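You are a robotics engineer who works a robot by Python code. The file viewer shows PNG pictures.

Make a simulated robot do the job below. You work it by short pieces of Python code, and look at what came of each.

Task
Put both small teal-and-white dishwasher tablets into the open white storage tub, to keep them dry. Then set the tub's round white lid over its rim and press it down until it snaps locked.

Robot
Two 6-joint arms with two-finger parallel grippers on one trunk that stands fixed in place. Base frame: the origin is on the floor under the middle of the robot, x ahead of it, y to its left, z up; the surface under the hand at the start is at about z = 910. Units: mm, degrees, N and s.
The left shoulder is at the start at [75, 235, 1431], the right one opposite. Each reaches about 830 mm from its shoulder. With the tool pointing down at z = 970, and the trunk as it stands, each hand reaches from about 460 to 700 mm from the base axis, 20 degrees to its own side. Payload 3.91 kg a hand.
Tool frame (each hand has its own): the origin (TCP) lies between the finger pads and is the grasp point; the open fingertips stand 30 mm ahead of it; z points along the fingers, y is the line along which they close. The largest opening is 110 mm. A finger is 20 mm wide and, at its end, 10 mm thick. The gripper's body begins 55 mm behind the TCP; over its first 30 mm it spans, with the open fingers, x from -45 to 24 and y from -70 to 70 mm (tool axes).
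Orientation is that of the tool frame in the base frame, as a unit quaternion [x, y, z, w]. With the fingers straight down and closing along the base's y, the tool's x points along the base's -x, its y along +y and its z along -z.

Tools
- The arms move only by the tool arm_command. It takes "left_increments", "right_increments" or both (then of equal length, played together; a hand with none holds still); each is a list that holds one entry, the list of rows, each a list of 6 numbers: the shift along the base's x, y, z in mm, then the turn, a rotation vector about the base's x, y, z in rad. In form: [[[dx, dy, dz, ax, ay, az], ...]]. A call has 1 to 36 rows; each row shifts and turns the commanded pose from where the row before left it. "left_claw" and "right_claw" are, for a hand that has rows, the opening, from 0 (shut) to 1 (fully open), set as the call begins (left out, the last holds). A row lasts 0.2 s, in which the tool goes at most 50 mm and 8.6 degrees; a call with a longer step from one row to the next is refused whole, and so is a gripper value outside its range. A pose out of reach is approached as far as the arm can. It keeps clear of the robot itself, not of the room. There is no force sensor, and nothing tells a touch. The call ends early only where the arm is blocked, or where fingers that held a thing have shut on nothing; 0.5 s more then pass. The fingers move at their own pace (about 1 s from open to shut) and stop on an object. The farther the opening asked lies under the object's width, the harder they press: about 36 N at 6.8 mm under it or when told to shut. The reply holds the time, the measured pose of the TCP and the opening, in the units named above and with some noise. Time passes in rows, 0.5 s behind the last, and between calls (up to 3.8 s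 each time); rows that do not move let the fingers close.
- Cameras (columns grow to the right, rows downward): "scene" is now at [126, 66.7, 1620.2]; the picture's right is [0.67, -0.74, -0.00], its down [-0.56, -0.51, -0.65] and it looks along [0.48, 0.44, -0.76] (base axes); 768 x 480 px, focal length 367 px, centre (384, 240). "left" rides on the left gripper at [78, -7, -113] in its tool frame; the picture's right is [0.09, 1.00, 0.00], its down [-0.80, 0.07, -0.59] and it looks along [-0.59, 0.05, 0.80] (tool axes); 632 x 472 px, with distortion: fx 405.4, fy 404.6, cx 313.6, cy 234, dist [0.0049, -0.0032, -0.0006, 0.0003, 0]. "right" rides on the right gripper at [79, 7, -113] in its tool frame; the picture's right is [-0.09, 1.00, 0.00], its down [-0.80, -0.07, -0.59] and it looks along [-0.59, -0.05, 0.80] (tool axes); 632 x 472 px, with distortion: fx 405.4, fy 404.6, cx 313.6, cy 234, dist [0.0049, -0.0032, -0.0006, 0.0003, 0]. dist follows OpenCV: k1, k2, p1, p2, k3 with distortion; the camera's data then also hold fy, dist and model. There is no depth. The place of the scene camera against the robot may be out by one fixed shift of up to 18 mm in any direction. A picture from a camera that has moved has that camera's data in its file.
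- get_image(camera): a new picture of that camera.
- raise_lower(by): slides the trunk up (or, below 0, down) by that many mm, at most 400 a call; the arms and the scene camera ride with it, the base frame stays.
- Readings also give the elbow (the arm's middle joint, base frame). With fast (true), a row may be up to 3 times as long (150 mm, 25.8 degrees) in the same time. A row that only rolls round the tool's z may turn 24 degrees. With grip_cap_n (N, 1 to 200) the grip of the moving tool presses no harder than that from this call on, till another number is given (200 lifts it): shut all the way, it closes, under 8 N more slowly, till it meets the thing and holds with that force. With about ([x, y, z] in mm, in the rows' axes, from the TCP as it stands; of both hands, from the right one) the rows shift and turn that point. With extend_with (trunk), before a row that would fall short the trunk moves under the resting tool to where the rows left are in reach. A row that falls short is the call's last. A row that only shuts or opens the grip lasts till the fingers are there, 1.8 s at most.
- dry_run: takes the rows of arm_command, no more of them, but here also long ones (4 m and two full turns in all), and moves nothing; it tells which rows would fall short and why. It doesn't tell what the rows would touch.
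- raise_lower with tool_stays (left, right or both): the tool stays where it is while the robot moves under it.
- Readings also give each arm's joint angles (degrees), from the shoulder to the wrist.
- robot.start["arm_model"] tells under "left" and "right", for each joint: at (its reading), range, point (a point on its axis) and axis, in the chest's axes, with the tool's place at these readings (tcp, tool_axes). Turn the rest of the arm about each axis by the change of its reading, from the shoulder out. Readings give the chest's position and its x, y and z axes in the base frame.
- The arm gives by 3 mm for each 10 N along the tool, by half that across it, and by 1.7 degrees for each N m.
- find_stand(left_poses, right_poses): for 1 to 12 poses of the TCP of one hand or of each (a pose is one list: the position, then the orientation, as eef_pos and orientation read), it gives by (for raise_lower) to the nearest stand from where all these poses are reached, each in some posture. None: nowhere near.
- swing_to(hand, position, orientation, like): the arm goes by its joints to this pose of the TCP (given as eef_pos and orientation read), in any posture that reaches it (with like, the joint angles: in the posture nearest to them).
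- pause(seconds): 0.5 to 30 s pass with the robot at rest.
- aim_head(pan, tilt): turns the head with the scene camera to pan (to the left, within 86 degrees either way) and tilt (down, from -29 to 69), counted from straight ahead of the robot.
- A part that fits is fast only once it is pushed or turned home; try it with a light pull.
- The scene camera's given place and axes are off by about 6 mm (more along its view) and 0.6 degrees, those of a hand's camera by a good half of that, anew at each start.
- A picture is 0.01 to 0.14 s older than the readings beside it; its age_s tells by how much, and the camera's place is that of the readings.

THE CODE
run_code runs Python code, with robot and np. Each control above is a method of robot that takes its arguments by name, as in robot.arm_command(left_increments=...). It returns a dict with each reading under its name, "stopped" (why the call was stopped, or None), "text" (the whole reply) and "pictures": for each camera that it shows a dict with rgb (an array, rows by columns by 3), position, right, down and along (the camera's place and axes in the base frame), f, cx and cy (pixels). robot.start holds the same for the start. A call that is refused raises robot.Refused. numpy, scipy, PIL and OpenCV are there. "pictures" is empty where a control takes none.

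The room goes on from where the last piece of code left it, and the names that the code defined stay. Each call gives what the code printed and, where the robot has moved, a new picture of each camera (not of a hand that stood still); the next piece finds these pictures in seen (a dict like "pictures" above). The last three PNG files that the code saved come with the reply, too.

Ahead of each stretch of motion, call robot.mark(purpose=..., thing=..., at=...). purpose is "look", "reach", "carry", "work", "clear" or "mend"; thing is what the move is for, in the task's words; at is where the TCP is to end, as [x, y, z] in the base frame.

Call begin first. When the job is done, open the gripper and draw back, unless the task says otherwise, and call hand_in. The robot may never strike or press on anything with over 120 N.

Request:
begin()

```text
The code runs in /workdir/runs/start0.
time_s: 0.0
left_eef_pos: [394.8, 455.9, 1316.5]
left_orientation: [0.0, 1.0, 0.0, 0.0]
left_finger_gap: 110.1
left_joint angles: [-16.5, 129.9, 0.0, 113.2, 122.3, -59.8, 16.2]
left_elbow: [136.3, 507.2, 1644.7]
right_eef_pos: [616.6, 44.0, 1201.7]
right_orientation: [0.001, 1.0, 0.0, -0.002]
right_finger_gap: 110.0
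right_joint angles: [64.0, -17.0, 0.0, 55.4, -0.6, -115.8, 27.7]
right_elbow: [372.9, -81.5, 1286.3]
trunk travel left (down, up): [-926.0, 14.0]
chest position: [5.9, 2.6, 1429.6]
chest axes: [[1.0, -0.0002, -0.004], [0.0002, 1.0, -0.0025], [0.004, 0.0025, 1.0]]
head pan, tilt: [42.1, 49.1]
at 0 s; pictures: scene, right, left
```

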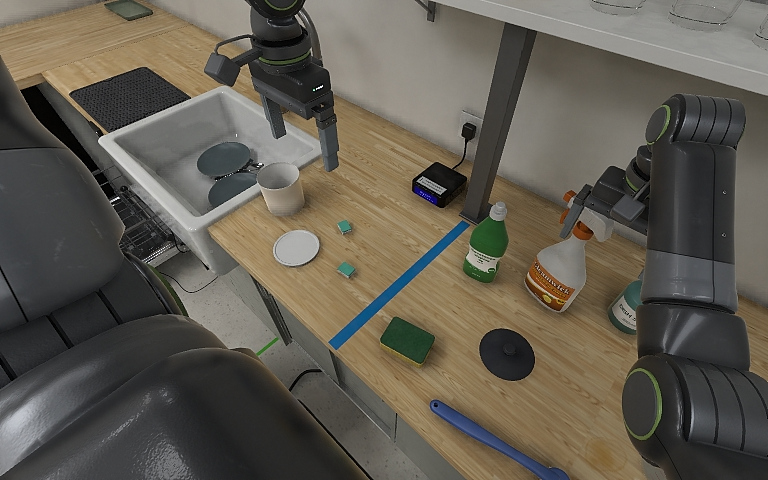

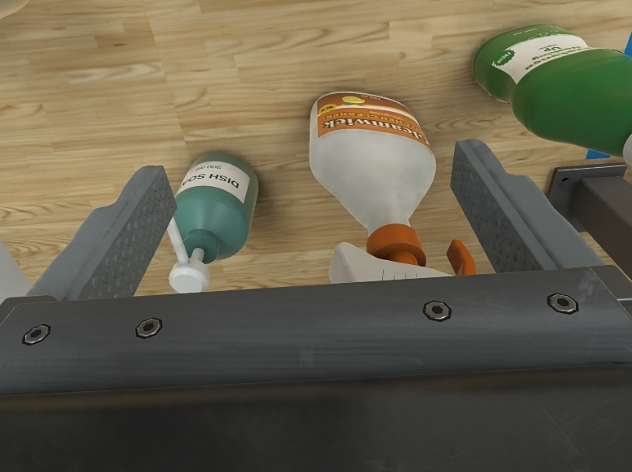

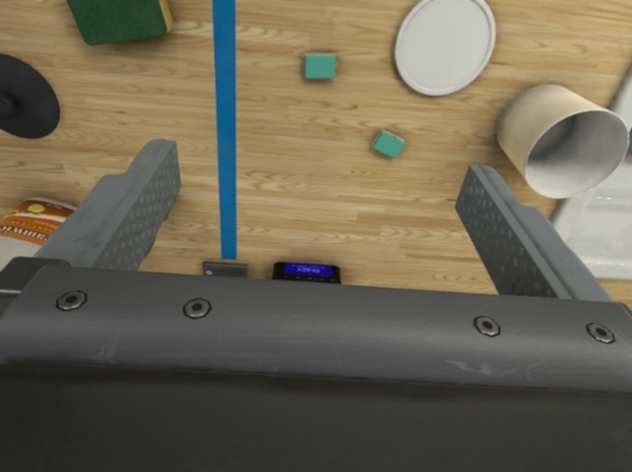

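```python
import cv2, json
from PIL import Image
print({k:v for k,v in robot.start.items() if k not in('pictures','text')})
P=robot.start['pictures']
for k,p in P.items():
    print(k,{a:b for a,b in p.items() if a!='rgb'})
def crop(p,box,s,name):
    im=Image.fromarray(np.asarray(p['rgb']).astype(np.uint8)).crop(box)
    im=im.resize((im.width*s,im.height*s),Image.BICUBIC); im.save(name)
crop(P['scene'],(240,145,380,295),7,'a.png')
crop(P['left'],(290,0,632,220),4,'b.png')
```

```text
{'stopped': None, 'time_s': 0.0, 'left_eef_pos': [394.8, 455.9, 1316.5], 'left_orientation': [0.0, 1.0, 0.0, 0.0], 'left_finger_gap': 110.1, 'left_joint angles': [-16.5, 129.9, 0.0, 113.2, 122.3, -59.8, 16.2], 'left_elbow': [136.3, 507.2, 1644.7], 'right_eef_pos': [616.6, 44.0, 1201.7], 'right_orientation': [0.001, 1.0, 0.0, -0.002], 'right_finger_gap': 110.0, 'right_joint angles': [64.0, -17.0, 0.0, 55.4, -0.6, -115.8, 27.7], 'right_elbow': [372.9, -81.5, 1286.3], 'trunk travel left (down, up)': [-926.0, 14.0], 'chest position': [5.9, 2.6, 1429.6], 'chest axes': [[1.0, -0.0002, -0.004], [0.0002, 1.0, -0.0025], [0.004, 0.0025, 1.0]], 'head pan, tilt': [42.1, 49.1], 'arm_model': {'left': {'at': [-16.55, 129.93, 0.0, 113.23, 122.25, -59.83, 16.16], 'range': [[-66.0, 170.0], [-23.0, 147.0], [0.0, 0.0], [2.0, 144.0], [-164.0, 164.0], [-115.0, 115.0], [-172.0, 172.0]], 'point': [[74.2, 161.4, 0.9], [69.3, 231.2, 1.8], [81.9, 312.0, 67.6], [130.7, 502.0, 215.7], [217.9, 494.6, 179.0], [382.4, 447.7, 80.9], [382.8, 447.9, 25.9]], 'axis': [[0.001, -0.9683, -0.2498], [0.9597, 0.0712, -0.2719], [0.0, 0.0, 0.0], [-0.2539, 0.6344, -0.7301], [-0.8343, 0.2382, 0.4971], [-0.2783, -0.9605, -0.0069], [-0.0079, -0.0049, 1.0]], 'slides': [False, False, False, False, False, False, False], 'tcp': [383.9, 448.6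, -109.0], 'tool_axes': [[-1.0, 0.0001, -0.0079], [0.0001, 1.0, 0.0049], [0.0079, 0.0049, -1.0]]}, 'right': {'at': [64.04, -17.0, 0.0, 55.41, -0.56, -115.81, 27.67], 'range': [[-66.0, 170.0], [-23.0, 147.0], [0.0, 0.0], [2.0, 144.0], [-164.0, 164.0], [-115.0, 115.0], [-172.0, 172.0]], 'point': [[74.2, -168.6, 0.1], [89.8, -236.2, 9.4], [170.6, -192.9, -41.7], [367.9, -87.5, -143.5], [449.4, -44.6, -120.4], [606.1, 37.3, -33.1], [606.5, 37.6, -88.1]], 'axis': [[-0.001, -0.9695, 0.245], [-0.4342, -0.2202, -0.8735], [0.0, 0.0, 0.0], [0.4675, -0.8839, -0.0095], [0.7946, 0.4155, 0.4427], [0.4637, -0.886, -0.0007], [0.0068, 0.0044, -1.0]], 'slides': [False, False, False, False, False, False, False], 'tcp': [607.4, 38.2, -223.0], 'tool_axes': [[-1.0, 0.0009, -0.0068], [0.0009, 1.0, 0.0044], [0.0068, 0.0044, -1.0]]}}}
scene {'position': array([ 126. ,   66.7, 1620.2]), 'right': array([ 0.6703, -0.7421, -0.0008]), 'down': array([-0.5634, -0.5081, -0.6514]), 'along': array([ 0.483 ,  0.4371, -0.7587]), 'f': 366.6, 'cx': 384.0, 'cy': 240.0, 'age_s': 0.048}
right {'position': array([ 539. ,   49.8, 1314.9]), 'right': array([ 9.030e-02,  9.959e-01, -7.000e-04]), 'down': array([ 0.8013, -0.0723,  0.5939]), 'along': array([ 0.5914, -0.0541, -0.8045]), 'f': 405.4, 'cx': 313.6, 'cy': 234.0, 'fy': 404.6, 'dist': array([ 0.0049, -0.0032, -0.0006,  0.0003,  0.    ]), 'model': 'radial', 'age_s': 0.027}
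left {'position': array([ 316.8,  448.7, 1429.7]), 'right': array([-8.85e-02,  9.96e-01, -3.00e-04]), 'down': array([0.8015, 0.0714, 0.5938]), 'along': array([ 0.5914,  0.0522, -0.8047]), 'f': 405.4, 'cx': 313.6, 'cy': 234.0, 'fy': 404.6, 'dist': array([ 0.0049, -0.0032, -0.0006,  0.0003,  0.    ]), 'model': 'radial', 'age_s': 0.033}
at 0 s; pictures: a.png, b.png
```

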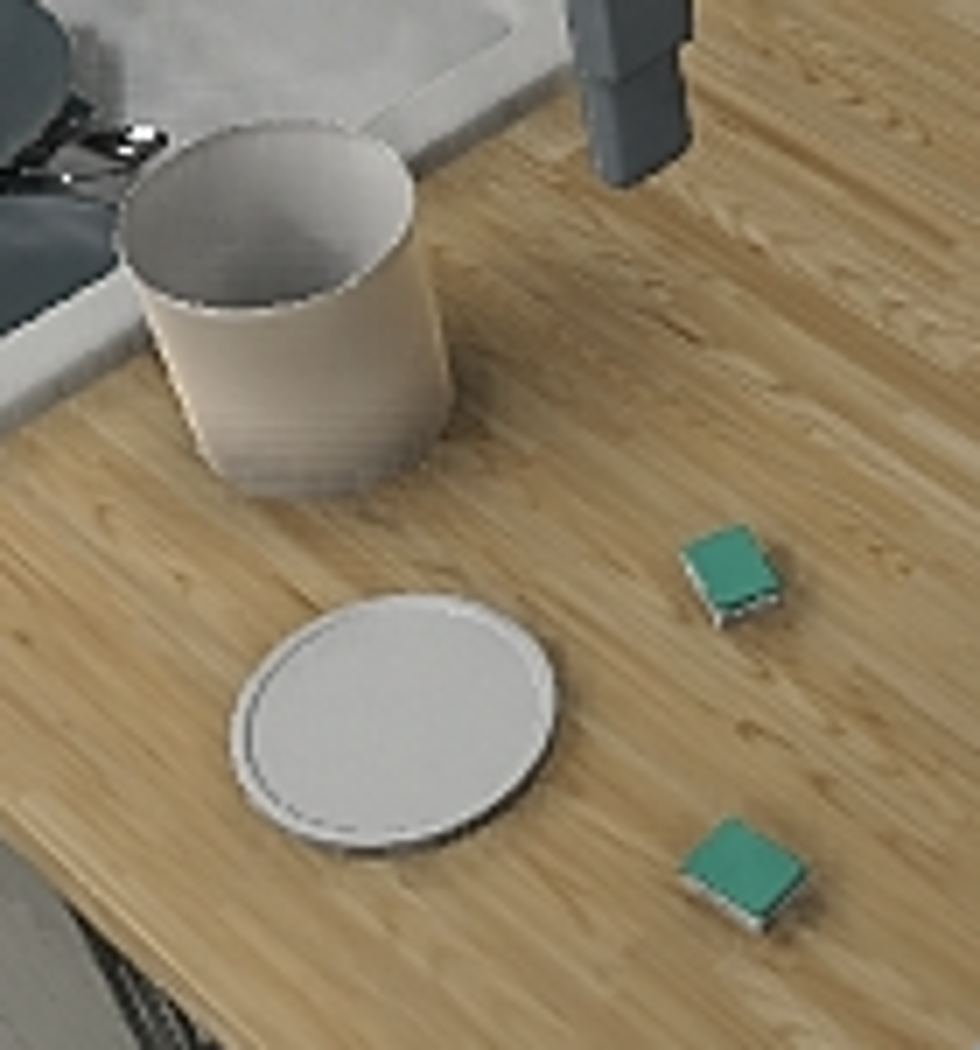

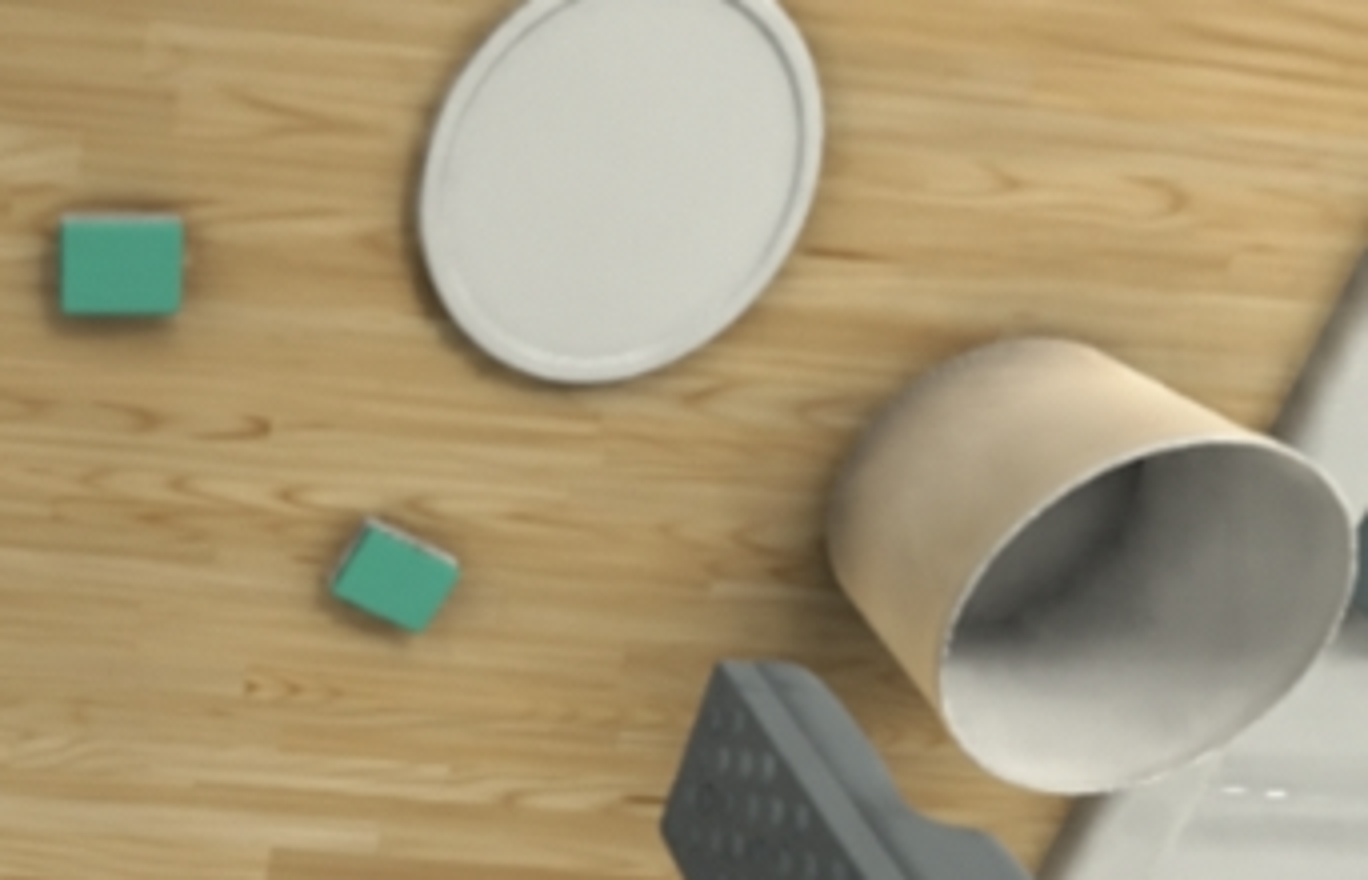

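```python
from scipy.optimize import least_squares
from scipy.spatial.transform import Rotation as Rot
def ray(p,u,v):
    fx=p['f'];fy=p.get('fy',fx)
    if 'dist' in p and p['dist'] is not None:
        K=np.array([[fx,0,p['cx']],[0,fy,p['cy']],[0,0,1.]])
        x,y=cv2.undistortPoints(np.array([[[u,v]]],float),K,np.array(p['dist'],float))[0,0]
    else: x=(u-p['cx'])/fx;y=(v-p['cy'])/fy
    d=np.array(p['along'])+x*np.array(p['right'])+y*np.array(p['down'])
    return np.array(p['position'],float),d/np.linalg.norm(d)
def onz(p,u,v,z):
    o,d=ray(p,u,v);return o+d*(z-o[2])/d[2]
def proj(p,X):
    X=np.atleast_2d(X)-p['position']
    z=X@p['along'];x=X@p['right']/z;y=X@p['down']/z
    if 'dist' in p and p['dist'] is not None:
        k1,k2,p1,p2,k3=p['dist'];r2=x*x+y*y;c=1+k1*r2+k2*r2*r2+k3*r2**3
        x,y=x*c+2*p1*x*y+p2*(r2+2*x*x),y*c+p1*(r2+2*y*y)+2*p2*x*y
    return np.c_[p['cx']+p['f']*x,p['cy']+p.get('fy',p['f'])*y]
def tri(obs):
    A=np.zeros((3,3));b=np.zeros(3);rs=[]
    for p,u,v in obs:
        o,d=ray(p,u,v);M=np.eye(3)-np.outer(d,d);A+=M;b+=M@o;rs.append((o,M))
    X=np.linalg.solve(A,b);return X.round(1),[round(float(np.linalg.norm(M@(X-o))),1) for o,M in rs]
S=P['scene'];L=P['left']
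s=lambda x,y:(S,240+(x+.5)/7-.5,145+(y+.5)/7-.5)
l=lambda x,y:(L,290+(x+.5)/4-.5,(y+.5)/4-.5)
print('tabA',tri([s(744,867),l(121,268)]))
print('tabB',tri([s(732,564),l(395,579)]))
for nm,pts in [('A',[(63,222),(182,222),(180,314),(61,313)]),('B',[(372,527),(458,571),(417,631),(333,590)])]:
    print(nm,[onz(*l(*q),922).round(1) for q in pts])
for nm,pts in [('A',[(682,866),(733,817),(807,869),(760,914)]),('B',[(683,550),(742,524),(780,580),(722,605)])]:
    print(nm,[onz(*s(*q),922).round(1) for q in pts])
def fitcircle(obs,x0,fixz=None):
    def res(x):
        z=x[2] if fixz is None else fixz
        return [np.linalg.norm(onz(p,u,v,z)[:2]-x[:2])-x[3] for p,u,v in obs]
    r=least_squares(res,x0);return r.x.round(1),np.round(r.fun,1)
tub=[s(*q) for q in [(118,235),(150,170),(220,130),(300,120),(380,145),(414,195),(385,258),(310,302),(230,316),(150,290)]]+[l(*q) for q in [(940,680),(965,590),(1040,505),(1130,455),(1230,440),(1320,472),(1356,550),(1325,650),(1230,740),(1090,793),(985,765)]]
print('tub',fitcircle(tub,[470,750,1010,50]))
lid=[s(*q) for q in [(231,740),(270,660),(340,608),(420,592),(510,620),(556,690),(530,770),(450,830),(360,850),(270,815)]]+[l(*q) for q in [(420,220),(450,100),(520,8),(790,15),(823,120),(795,235),(710,335),(580,383),(470,340)]]
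print('lid',fitcircle(lid,[400,600,920,50]))
print('tubbase',[onz(*s(*q),910).round(1) for q in [(215,470),(300,499),(390,477),(452,405)]],[onz(*l(*q),910).round(1) for q in [(1090,345),(1020,338),(920,385),(850,465),(830,545)]])
print('tape end',tri([(S,467,222),(L,229,259)]))
```

```text
tabA (array([437.6, 466.6, 938.7]), [0.3, 0.3])
tabB (array([523.1, 561.9, 946.8]), [1.1, 1.1])
A [array([430.7, 448.9, 922. ]), array([427.7, 483.6, 922. ]), array([453.6, 486.2, 922. ]), array([456.5, 450.3, 922. ])]
B [array([515.2, 556.9, 922. ]), array([527.8, 588.3, 922. ]), array([550.5, 579.2, 922. ]), array([538.2, 548. , 922. ])]
A [array([431.2, 492.3, 922. ]), array([457.1, 494.5, 922. ]), array([458.5, 460.2, 922. ]), array([435. , 458.7, 922. ])]
B [array([531.5, 598.8, 922. ]), array([555.7, 592.1, 922. ]), array([545.1, 561.1, 922. ]), array([522.1, 568. , 922. ])]
tub (array([ 479.6,  740.8, 1036. ,   51.6]), array([ 0.5,  1.5,  2.6,  1.4, -1. , -0.8, -0.4,  1.1,  3.1,  1.3,  0.1,
        0.1, -0.4, -1.1, -2.1, -2.1, -1.5, -0.7, -1.3,  0.2, -0.5]))
lid (array([402.9, 603.5, 937.1,  55.6]), array([ 0.6, -1. ,  1.4,  1.8, -0.4, -0.7, -0.9,  0.3,  2.5,  0.6,  0.1,
       -1.4, -1. , -0.6, -0.7, -1. , -1. ,  0.6,  0.9]))
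tubbase [array([445.5, 775.2, 910. ]), array([457.9, 737.8, 910. ]), array([488.8, 721.4, 910. ]), array([531.2, 734.9, 910. ])] [array([441.4, 771.8, 910. ]), array([441.2, 749.1, 910. ]), array([458. , 723.7, 910. ]), array([485.2, 711.1, 910. ]), array([512.7, 714.4, 910. ])]
tape end (array([756.9, 348.1, 922.7]), [3.6, 3.6])
at 0 s; pictures: none, as the robot has not moved
```

```python
def grab(cam,n=4):
    ps=[robot.get_image(camera=cam)['pictures'][cam] for i in range(n)]
    p=dict(ps[-1]);p['rgb']=np.mean([np.asarray(q['rgb'],float) for q in ps],0)
    for k in('position','right','down','along'): p[k]=np.mean([q[k] for q in ps],0)
    return p
L0=grab('left');S0=grab('scene')
R0=Rot.from_quat([0,1,0,0])
def ori(yaw): return Rot.from_euler('z',yaw,degrees=True)*R0
cmd={'p':np.array([394.8,455.9,1316.5]),'R':R0}
from scipy.spatial.transform import Slerp
def plan(pts,R=None,vmax=40,wmax=7,blend=0,nmin=2,rspan=(0,1)):
    pts=[cmd['p']]+[np.array(q,float) for q in pts]
    dense=[pts[0]]
    for i in range(1,len(pts)-1):
        a,b,c=pts[i-1],pts[i],pts[i+1]
        la,lc=np.linalg.norm(a-b),np.linalg.norm(c-b)
        ra=min(blend,la*(.5 if i>1 else 1));rc=min(blend,lc*(.5 if i<len(pts)-2 else 1))
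        A=b+(a-b)/la*ra;C=b+(c-b)/lc*rc
        for t in np.linspace(0,1,20): dense.append((1-t)**2*A+2*t*(1-t)*b+t*t*C)
    dense.append(pts[-1]);dense=np.array(dense)
    sl=np.r_[0,np.cumsum(np.linalg.norm(np.diff(dense,axis=0),axis=1)+1e-9)]
    R=cmd['R'] if R is None else R
    rv=(R*cmd['R'].inv()).as_rotvec()
    for n in range(nmin,37):
        t=(np.arange(n)+.5)/n; w=np.minimum(1,np.minimum(t,1-t)/.3); w=np.sin(w*np.pi/2); u=np.r_[0,np.cumsum(w)/w.sum()]
        Q=np.c_[[np.interp(u*sl[-1],sl,dense[:,k]) for k in range(3)]].T
        ur=np.clip((u-rspan[0])/(rspan[1]-rspan[0]),0,1)
        rows=np.c_[np.diff(Q,axis=0),np.outer(np.diff(ur),rv)]
        if np.linalg.norm(rows[:,:3],axis=1).max()<=vmax and np.degrees(np.linalg.norm(rows[:,3:],axis=1).max())<=wmax: break
    return rows,pts[-1],R
def show(r):
    q=r['left_orientation'];e=(Rot.from_quat(q)*R0.inv()).as_euler('xyz',degrees=True).round(2)
    print('t',r['time_s'],'pos',r['left_eef_pos'],'cmd',cmd['p'].round(1),'rpy',e,'gap',r['left_finger_gap'],'stop',r['stopped'],'J',r['left_joint angles'],'chest',r['chest position'])
def go(pts,R=None,claw=None,cap=None,**k):
    rows,p,R=plan(pts,R,**k)
    a=dict(left_increments=[rows.tolist()])
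    if claw is not None:a['left_claw']=claw
    if cap is not None:a['grip_cap_n']=cap
    r=robot.arm_command(**a);cmd['p']=p;cmd['R']=R;show(r);return r
def dry(pts,R=None,**k):
    rows,p,R=plan(pts,R,**k);print(len(rows),robot.dry_run(left_increments=[rows.tolist()])['text'])
def grip(claw,cap=None):
    a=dict(left_increments=[[[0]*6]],left_claw=claw)
    if cap is not None:a['grip_cap_n']=cap
    r=robot.arm_command(**a);show(r);return r
dry([[441,467,1080],[441,467,944]],ori(4))
poses=[[441,467,944,*ori(4).as_quat()],[533,568,944,*ori(-22).as_quat()],[485,755,975,*ori(4).as_quat()],[485,755,1080,*ori(4).as_quat()],[405,608,942,*ori(0).as_quat()]]
print(robot.find_stand(left_poses=[list(map(float,p)) for p in poses])['text'])
dry([[485,755,1080],[485,755,975]],ori(4))
dry([[533,568,1080],[533,568,944]],ori(-22))
```

```text
13 left hand would fall short: row 5, 6, 7, 8, 9, 10, 11, 12 (row 5: joint 2 at its end (1 is at the shoulder); short by 18.0 mm and 0.0 degrees; another posture of the arm reaches the last pose; with extend_with the robot looks for a place from which the rows are in reach)
by: None
16 left hand would fall short: row 7, 8, 9, 10, 11, 12, 13, 14, 15, 16 (row 7: joint 4 at its end (1 is at the shoulder); short by 8.0 mm and 0.0 degrees; no clear posture reaches the last pose from here; with extend_with the robot looks for a place from which the rows are in reach)
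14 left hand would fall short: row 5, 6, 7, 8, 9, 10, 11, 12, 13 (row 5: joint 2 at its end (1 is at the shoulder); short by 22.0 mm and 1.0 degrees; another posture of the arm reaches the last pose; with extend_with the robot looks for a place from which the rows are in reach)
at 0 s; pictures: scene
```

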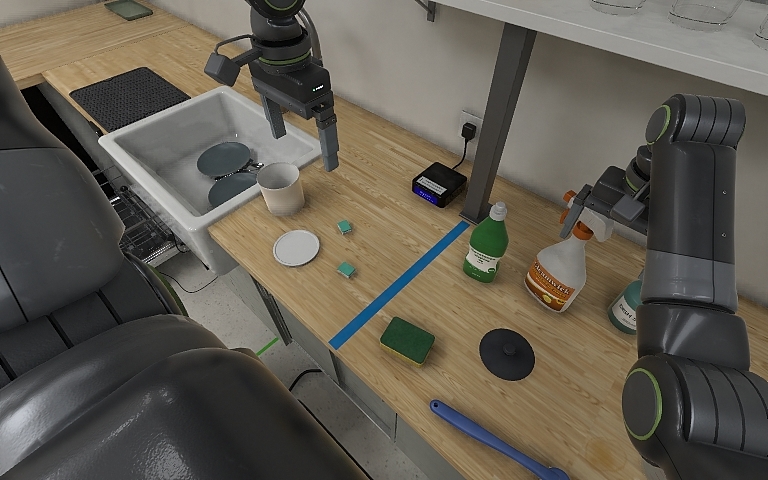

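```python
AM=robot.start['arm_model']
CH=np.array(robot.start['chest position']);CA=np.array(robot.start['chest axes']).T
def fk(hand,q,dz=0,all=False):
    m=AM[hand];R=np.eye(3);t=np.zeros(3);pts=[]
    for i in range(7):
        a=np.array(m['axis'][i]);p=np.array(m['point'][i]);pts.append(R@p+t)
        if not a.any():continue
        Ri=cv2.Rodrigues(a/np.linalg.norm(a)*np.radians(q[i]-m['at'][i]))[0]
        t=R@(p-Ri@p)+t;R=R@Ri
    X=CH+[0,0,dz]+CA@(R@np.array(m['tcp'])+t);T=CA@R@np.array(m['tool_axes']).T
    if all:return X,T,[CH+[0,0,dz]+CA@p for p in pts]
    return X,T
print(fk('left',AM['left']['at']))
IDX=[0,1,3,4,5,6]
def ik(hand,X,R,q0,dz=0,lim=True):
    rg=np.array(AM[hand]['range'])[IDX];Rm=R.as_matrix()
    def res(x):
        q=np.zeros(7);q[IDX]=x;p,T=fk(hand,q,dz)
        return np.r_[p-X,300*cv2.Rodrigues(T@Rm.T)[0].ravel()]
    x0=np.clip(np.array(q0,float)[IDX],rg[:,0]+.1,rg[:,1]-.1)
    r=least_squares(res,x0,bounds=(rg[:,0],rg[:,1]) if lim else (-np.inf,np.inf),max_nfev=60)
    q=np.zeros(7);q[IDX]=r.x;return q,np.linalg.norm(r.fun)
rng=np.random.default_rng(0)
def allik(hand,X,R,dz=0,n=14):
    rg=np.array(AM[hand]['range']);out=[];best=1e9
    for i in range(n):
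        q,e=ik(hand,np.array(X,float),R,rng.uniform(rg[:,0],rg[:,1]),dz);best=min(best,e)
        if e<1 and not any(np.abs(q-o).max()<3 for o in out):out.append(q)
    return [o.round().astype(int).tolist() for o in out],round(best,1)
for dz in(0,-100,-200,-300):
    print(dz)
    for nm,X,y in[('A',[441,467,944],4),('B',[533,568,944],-22),('tublow',[485,755,975],0),('tubhi',[485,755,1080],0),('lid',[405,608,942],0)]:
        print(' ',nm,allik('left',X,ori(y),dz))
```

```text
(array([ 389.45372,  450.85072, 1317.9429 ]), array([[-1.00003158e+00,  3.19600000e-04,  3.90098000e-03],
       [ 2.80250000e-04,  1.00001223e+00,  2.39842000e-03],
       [-3.90025000e-03,  2.39960000e-03, -1.00004385e+00]]))
0
  A ([[9, 35, 0, 79, 35, -90, 0]], np.float64(0.0))
  B ([[36, 38, 0, 28, 35, -74, -49], [36, 38, 0, 28, -145, 74, 131]], np.float64(0.0))
  tublow ([], np.float64(57.1))
  tubhi ([], np.float64(27.8))
  lid ([[9, 48, 0, 59, 49, -78, -21], [9, 48, 0, 59, -131, 78, 159]], np.float64(0.0))
-100
  A ([[10, 45, 0, 93, 45, -102, 9], [10, 45, 0, 93, -135, 102, -171]], np.float64(0.0))
  B ([[31, 45, 0, 53, 40, -93, -40], [31, 45, 0, 53, -140, 93, 140]], np.float64(0.0))
  tublow ([], np.float64(28.9))
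  tubhi ([], np.float64(12.6))
  lid ([[5, 59, 0, 75, 59, -88, -11], [5, 59, 0, 75, -121, 88, 169]], np.float64(0.0))
-200
  A ([[14, 55, 0, 102, 59, -110, 18], [14, 55, 0, 102, -121, 110, -162]], np.float64(0.0))
  B ([[33, 52, 0, 64, -134, 105, 146], [33, 52, 0, 64, 46, -105, -34]], np.float64(0.0))
  tublow ([], np.float64(13.0))
  tubhi ([], np.float64(9.9))
  lid ([[5, 72, 0, 84, 72, -93, -5]], np.float64(0.0))
-300
  A ([], np.float64(5.7))
  B ([], np.float64(6.2))
  tublow ([], np.float64(9.7))
  tubhi ([], np.float64(19.7))
  lid ([[-45, 129, 0, 84, -41, 51, 161], [7, 85, 0, 87, 84, -97, -1]], np.float64(0.0))
at 0 s; pictures: none, as the robot has not moved
```

```python
def ori(yaw,tilt=0): return Rot.from_euler('z',yaw,degrees=True)*Rot.from_euler('y',-tilt,degrees=True)*R0
print(ori(52,20).as_matrix().round(2))
qA,e=ik('left',np.array([441,467,1060.]),ori(4),[9,35,0,79,35,-90,0]);print(qA.round(),e)
q0=np.array(AM['left']['at'])
for t in np.linspace(0,1,9):
    X,T,pts=fk('left',q0+(qA-q0)*t,all=True);print(X.round(),T[:,2].round(2),pts[3].round())
for nm,X,y,t in[('Bhi',[533,568,1060],68,0),('B',[533,568,944],68,0),('B',[533,568,944],68,10),('tublow',[485,755,990],52,20),('tublow',[485,755,990],52,24),('tubhi',[485,755,1080],52,20),('lidon',[480,749,1040],52,15),('lidon',[479,747,1040],52,20),('lid',[400,600,942],52,15),('lid',[400,600,942],52,20)]:
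    q,e=ik('left',np.array(X,float),ori(y,t),[20,45,0,50,35,-70,0]);print(nm,t,q.round(),round(e,1))
```

```text
[[-0.58 -0.79  0.21]
 [-0.74  0.62  0.27]
 [-0.34  0.   -0.94]]
[  10.   46.    0.   95.   47. -103.   10.] 1.0785280415467626e-12
[ 389.  451. 1318.] [ 0.  0. -1.] [ 138.  505. 1644.]
[ 391.  482. 1303.] [ 0.04  0.   -1.  ] [ 117.  540. 1596.]
[ 392.  509. 1280.] [ 0.08  0.01 -1.  ] [ 102.  566. 1540.]
[ 396.  529. 1250.] [ 0.1   0.02 -0.99] [  94.  581. 1480.]
[ 401.  540. 1215.] [ 0.11  0.02 -0.99] [  94.  584. 1417.]
[ 409.  541. 1175.] [ 0.11  0.02 -0.99] [ 101.  576. 1355.]
[ 418.  529. 1135.] [ 0.08  0.02 -1.  ] [ 114.  556. 1295.]
[ 429.  504. 1095.] [ 0.05  0.01 -1.  ] [ 133.  525. 1242.]
[ 441.  467. 1060.] [-0.  0. -1.] [ 156.  484. 1196.]
Bhi 0 [ 31.  46.   0.  56.  41. -95.  51.] 0.0
B 0 [ 36.  38.   0.  28.  35. -74.  41.] 0.0
B 10 [ 28.  37.   0.  44.  27. -73.  50.] 0.0
tublow 20 [ 39.  52.   0.   7.  43. -48.   2.] 4.4
tublow 24 [ 31.  51.   0.  20.  43. -49.  10.] 0.0
tubhi 20 [ 27.  59.   0.  40.  46. -68.  18.] 0.0
lidon 15 [ 33.  56.   0.  25.  44. -65.  11.] 0.0
lidon 20 [ 25.  56.   0.  38.  45. -63.  18.] 0.0
lid 15 [ -1.  47.   0.  75.  38. -68.  44.] 0.0
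lid 20 [ -3.  47.   0.  78.  33. -65.  47.] 0.0
at 0 s; pictures: none, as the robot has not moved
```

```python
robot.mark(purpose='reach',thing='first dishwasher tablet',at=[441,467,944])
r=robot.swing_to(hand='left',position=[441,467,1060],orientation=ori(4).as_quat().tolist(),like=qA.tolist())
cmd['p']=np.array([441,467,1060.]);cmd['R']=ori(4);show(r);print(r['text'])
L1=grab('left');S1=grab('scene')
```

```text
t 3.9 pos [441.8, 467.4, 1060.2] cmd [ 441.  467. 1060.] rpy [-0.12 -0.11  3.9 ] gap 110.1 stop None J [9.5, 46.3, 0.0, 96.8, 47.5, -103.4, 11.3] chest [6.8, 2.7, 1432.6]
time_s: 3.9
left_eef_pos: [441.8, 467.4, 1060.2]
left_orientation: [-0.034, 0.999, -0.001, 0.001]
left_finger_gap: 110.1
left_joint angles: [9.5, 46.3, 0.0, 96.8, 47.5, -103.4, 11.3]
left_elbow: [150.2, 486.4, 1197.2]
right_eef_pos: [616.7, 44.1, 1201.7]
right_orientation: [0.001, 1.0, -0.001, -0.002]
right_finger_gap: 110.0
right_joint angles: [64.0, -17.0, 0.0, 55.3, -0.6, -115.8, 27.7]
right_elbow: [374.0, -81.5, 1287.2]
trunk travel left (down, up): [-926.0, 14.0]
chest position: [6.8, 2.7, 1432.6]
chest axes: [[1.0, 0.0, -0.0042], [0.0, 1.0, -0.0024], [0.0042, 0.0024, 1.0]]
head pan, tilt: [42.1, 49.1]
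at 4 s; pictures: scene, left
```

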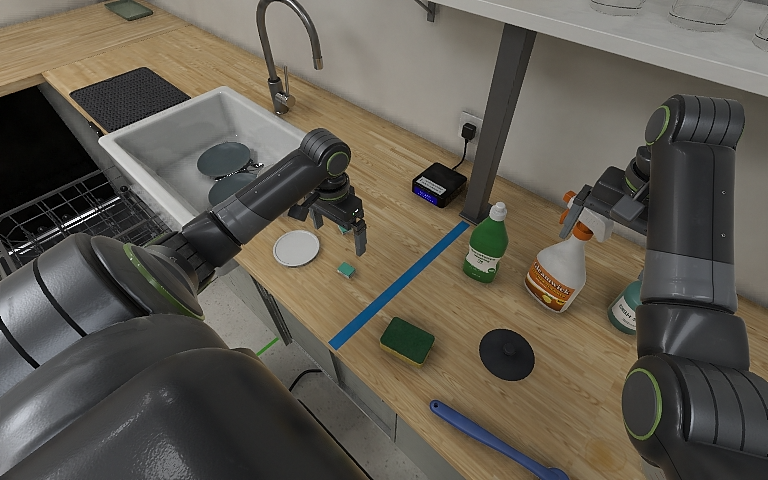

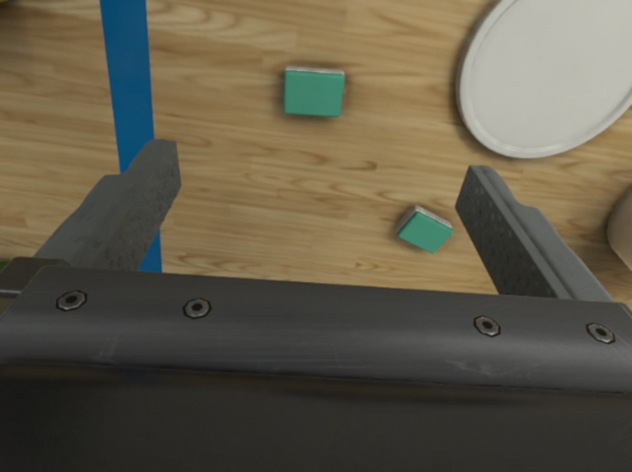

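```python
from scipy.ndimage import map_coordinates,gaussian_filter
def ortho(p,x0,x1,y0,y1,z,res=.5):
    xs=np.arange(x0,x1,res);ys=np.arange(y0,y1,res);X,Y=np.meshgrid(xs,ys,indexing='ij')
    uv=proj(p,np.c_[X.ravel(),Y.ravel(),np.full(X.size,z)]).astype(np.float32)
    return cv2.remap(np.asarray(p['rgb'],np.float32),uv[:,0].reshape(X.shape),uv[:,1].reshape(X.shape),cv2.INTER_CUBIC)
def teal(p,near):
    a=np.asarray(p['rgb'],np.float32);a=cv2.resize(a,None,fx=4,fy=4,interpolation=cv2.INTER_CUBIC)
    m=((a[...,1]-a[...,0]>30)&(a[...,1]>a[...,2])).astype(np.uint8)
    cs,_=cv2.findContours(m,cv2.RETR_EXTERNAL,cv2.CHAIN_APPROX_NONE)
    cs=[(c[:,0]+.5)/4-.5 for c in cs if len(c)>60]
    return min(cs,key=lambda c:np.linalg.norm(c.mean(0)-near))
def rect(p,c,z):
    W=np.array([onz(p,u,v,z)[:2] for u,v in c[::3]],np.float32);(x,y),(w,h),a=cv2.minAreaRect(W);return np.round([x,y,w,h,a],1)
for n0,n1 in[((320,67),(313,93)),((389,145),(424,231))]:
    c0=teal(L0,n0);c1=teal(L1,n1)
    for z in(915,922,929,936):print(z,rect(L0,c0,z),rect(L1,c1,z))
def hp(a):
    g=a.mean(2);return gaussian_filter(g,2.5)-gaussian_filter(g,14)
for box in[(405,440,395,440),(465,500,400,445),(480,520,470,520),(520,570,420,480),(545,595,480,540),(405,450,500,535),(470,505,530,580),(480,510,640,680)]:
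    x0,x1,y0,y1=box
    a=hp(ortho(L0,x0-12,x1+12,y0-12,y1+12,910));b=hp(ortho(L1,x0-12,x1+12,y0-12,y1+12,910))[24:-24,24:-24]
    c=cv2.matchTemplate(a,b,cv2.TM_CCOEFF_NORMED);i,j=np.unravel_index(c.argmax(),c.shape)
    X=np.array([(x0+x1)/2,(y0+y1)/2,910]);d=np.array([(i-24)*.5,(j-24)*.5,0])
    print(box,round(float(c.max()),2),d,tri([(L0,*proj(L0,X+d)[0]),(L1,*proj(L1,X)[0])]))
crop(L1,(270,0,632,270),4,'b.png')
```

```text
915 [443.8 467.2  26.2  36.2   5.1] [443.9 466.8  27.   36.9   4.8]
922 [442.1 467.   25.8  35.7   5.1] [441.7 466.5  26.3  35.9   4.8]
929 [440.4 466.7  25.4  35.2   5.1] [439.5 466.2  25.5  34.9   4.8]
936 [438.6 466.5  25.1  34.7   5.1] [437.3 465.9  24.8  33.9   4.8]
915 [536.  569.7  36.5  26.6  69.4] [538.  571.3  37.6  27.4  69.5]
922 [533.  568.   36.   26.3  69.4] [533.2 568.2  36.6  26.7  69.5]
929 [530.1 566.4  35.5  25.9  69.4] [528.5 565.   35.6  25.9  69.5]
936 [527.1 564.8  35.   25.5  69.4] [523.8 561.9  34.5  25.2  69.5]
(405, 440, 395, 440) 0.61 [ 1.  -0.5  0. ] (array([424.9, 416.3, 901.3]), [0.4, 0.4])
(465, 500, 400, 445) 0.98 [0.5 0.5 0. ] (array([483. , 422.7, 909.3]), [0.3, 0.3])
(480, 520, 470, 520) 0.99 [0.  0.5 0. ] (array([500.1, 495.3, 909.7]), [0.2, 0.2])
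(520, 570, 420, 480) 0.98 [0.  0.5 0. ] (array([544.6, 450.2, 910.7]), [0.2, 0.2])
(545, 595, 480, 540) 0.98 [0.  0.5 0. ] (array([570. , 510.2, 909.9]), [0.2, 0.2])
(405, 450, 500, 535) 0.99 [0.5 0.  0. ] (array([427.8, 517.5, 909.8]), [0.2, 0.2])
(470, 505, 530, 580) 0.85 [0. 0. 0.] (array([487.3, 554.8, 910.6]), [0.0, 0.0])
(480, 510, 640, 680) 0.67 [0.  2.5 0. ] (array([497.4, 664.6, 904.3]), [0.5, 0.5])
at 4 s; pictures: b.png
```

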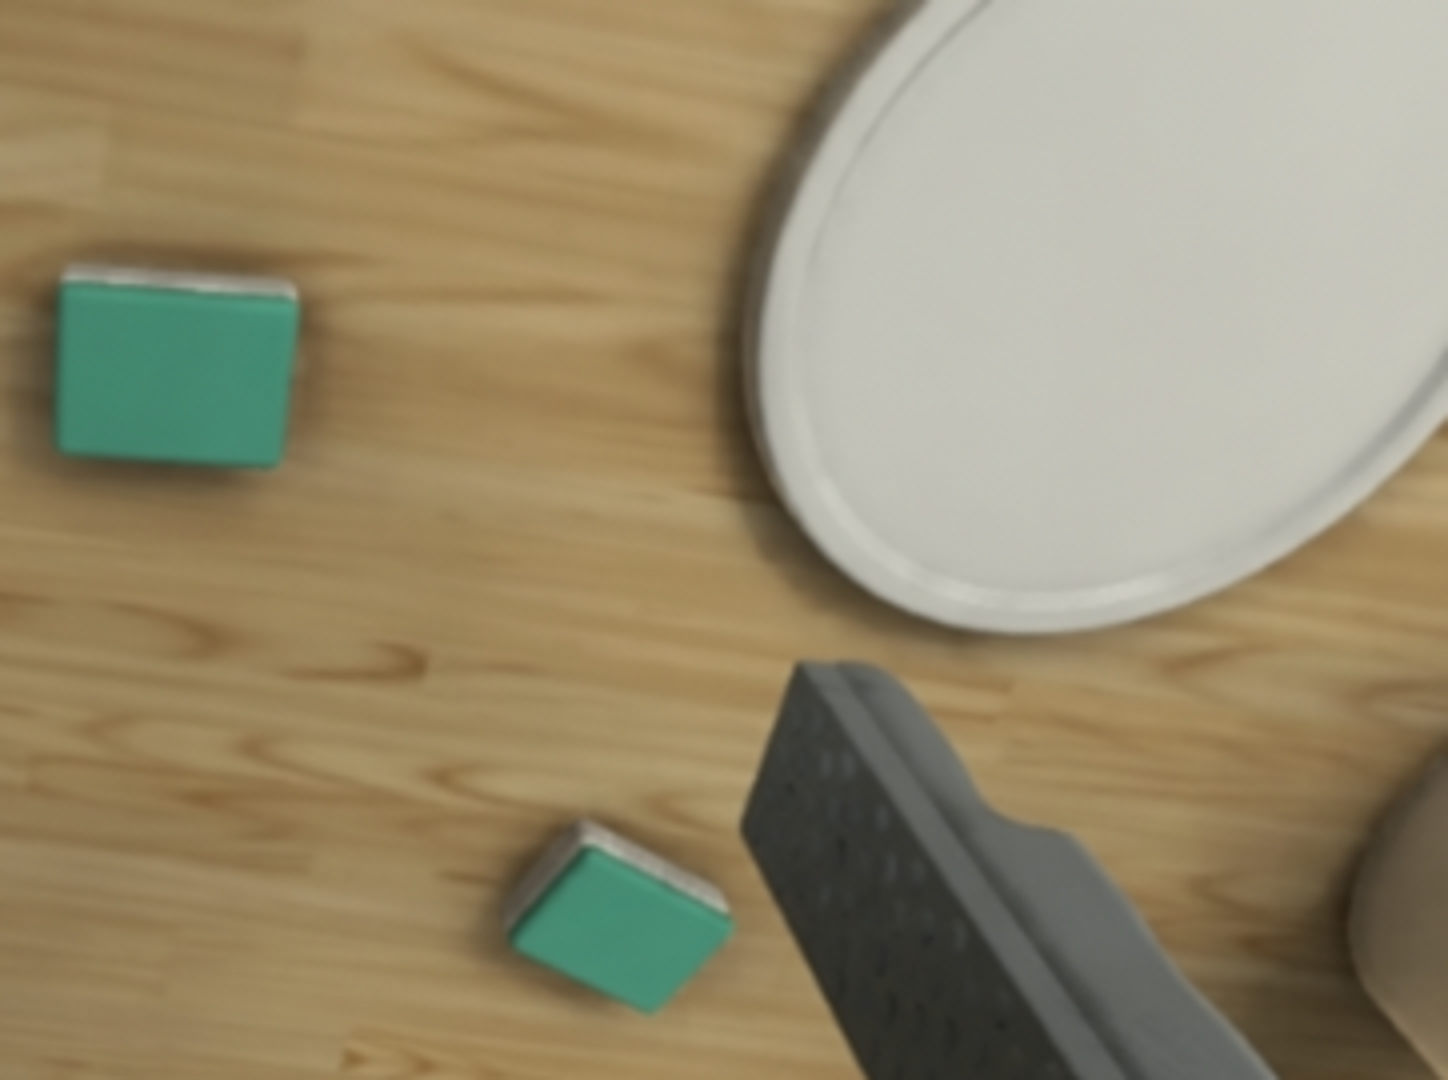

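```python
Rm=Rot.from_quat(r['left_orientation']).as_matrix();pm=np.array(r['left_eef_pos'])
R00=R0.as_matrix()
CT=dict(L0);CT['position']=R00.T@(L0['position']-np.array([394.8,455.9,1316.5]))
for k in('right','down','along'):CT[k]=R00.T@L0[k]
print({k:CT[k] for k in('position','right','down','along')})
for y in(-55,55):
    print(proj(CT,np.array([[10,y,30],[-10,y,30]])).round(1))
a=Image.fromarray(L1['rgb'].astype(np.uint8))
im=Image.new('RGB',(1400,1000));im.paste(a.crop((130,125,200,225)).resize((700,1000),Image.BICUBIC),(0,0));im.paste(a.crop((440,150,510,250)).resize((700,1000),Image.BICUBIC),(700,0));im.save('a.png')
o0=ortho(L0,330,480,530,680,920,.25);o1=ortho(L1,330,480,530,680,920,.25)
Image.fromarray(np.clip(np.hstack([o0,o1]),0,255).astype(np.uint8)).save('b.png')
crop(S1,(265,222,330,275),16,'c.png')
```

```text
{'position': array([  78. ,   -7.2, -113.2]), 'right': array([8.85e-02, 9.96e-01, 3.00e-04]), 'down': array([-0.8015,  0.0714, -0.5938]), 'along': array([-0.5914,  0.0522,  0.8047])}
[[171.5 144.1]
 [177.4 190. ]]
[[456.8 167.4]
 [442.6 210.1]]
at 4 s; pictures: a.png, b.png, c.png
```

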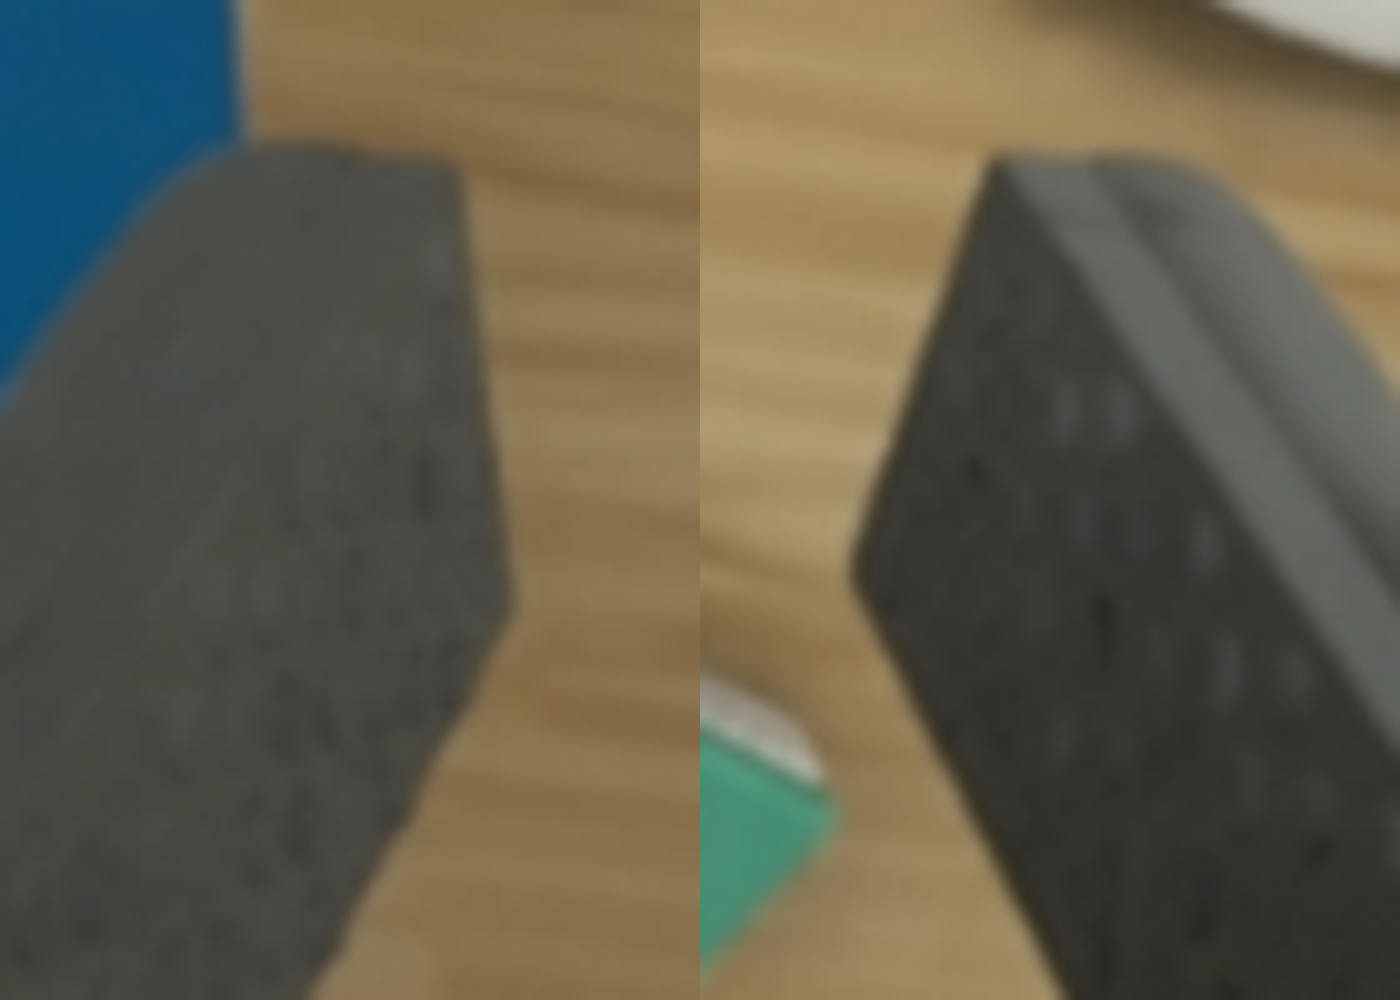

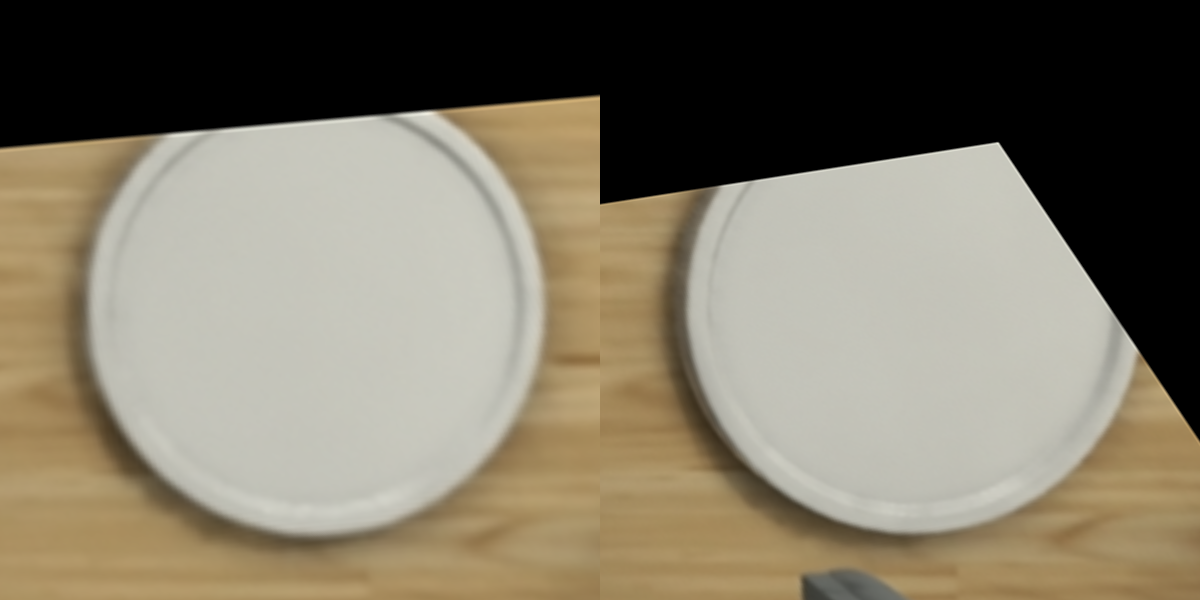

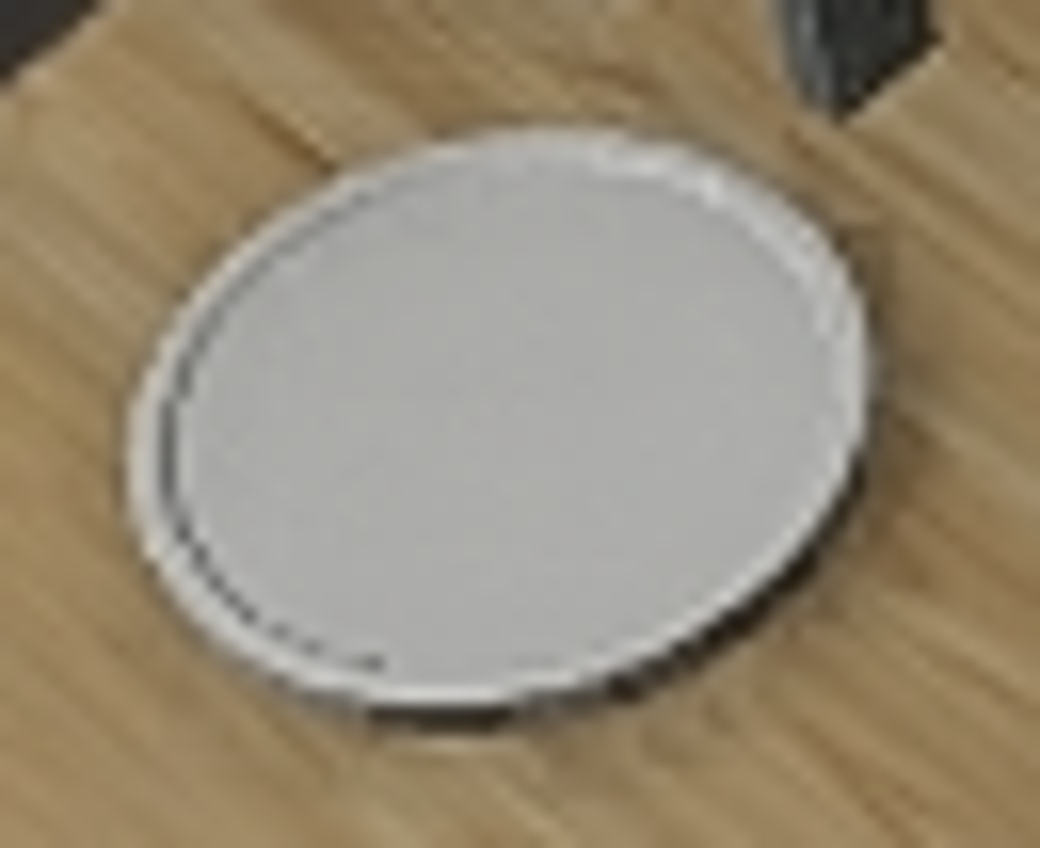

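```python
tips110=np.array([[130+46.2-.5,125+15.8-.5],[130+51.6-.5,125+60.5-.5],[440+29.4-.5,150+15.2-.5],[440+15.0-.5,150+57.5-.5]])
def tipres(x,data):
    out=[]
    for gap,uv in data:
        g=gap/2+x[4]*(len(data)>1)
        X=np.array([[x[3],-g,30],[-x[3],-g,30],[x[3],g,30],[-x[3],g,30]])-x[:3]
        out.append((proj(CT,X)-uv).ravel())
    o=np.concatenate(out);return o[~np.isnan(o)]
f=least_squares(tipres,[0,0,0,10,0],args=([(110.1,tips110)],));print(f.x.round(2),f.fun.round(1))
dcam=f.x[:3]
print('world offset at yaw4',ori(4).apply(dcam))
```

```text
[-3.65 -2.83  3.27  9.47  0.  ] [-0.1  0.2 -0.   0.5  0.2 -0.1 -0.1 -0.6]
world offset at yaw4 [ 3.84232193 -2.56692869 -3.26564579]
at 4 s; pictures: none, as the robot has not moved
```

```python
robot.mark(purpose='reach',thing='first dishwasher tablet',at=[444.5,464,942])
r=go([[444,463.7,942]],ori(4.9),claw=.53,vmax=30)
L2=grab('left');r2=r
crop(L2,(190,60,460,260),5,'a.png')
```

```text
t 5.4 pos [444.3, 465.1, 940.6] cmd [444.  463.7 942. ] rpy [-0.34  0.13  4.81] gap 58.0 stop None J [8.5, 34.8, 0.0, 79.7, 34.6, -89.6, 1.0] chest [5.5, 2.8, 1431.4]
at 5 s; pictures: scene, left, a.png
```

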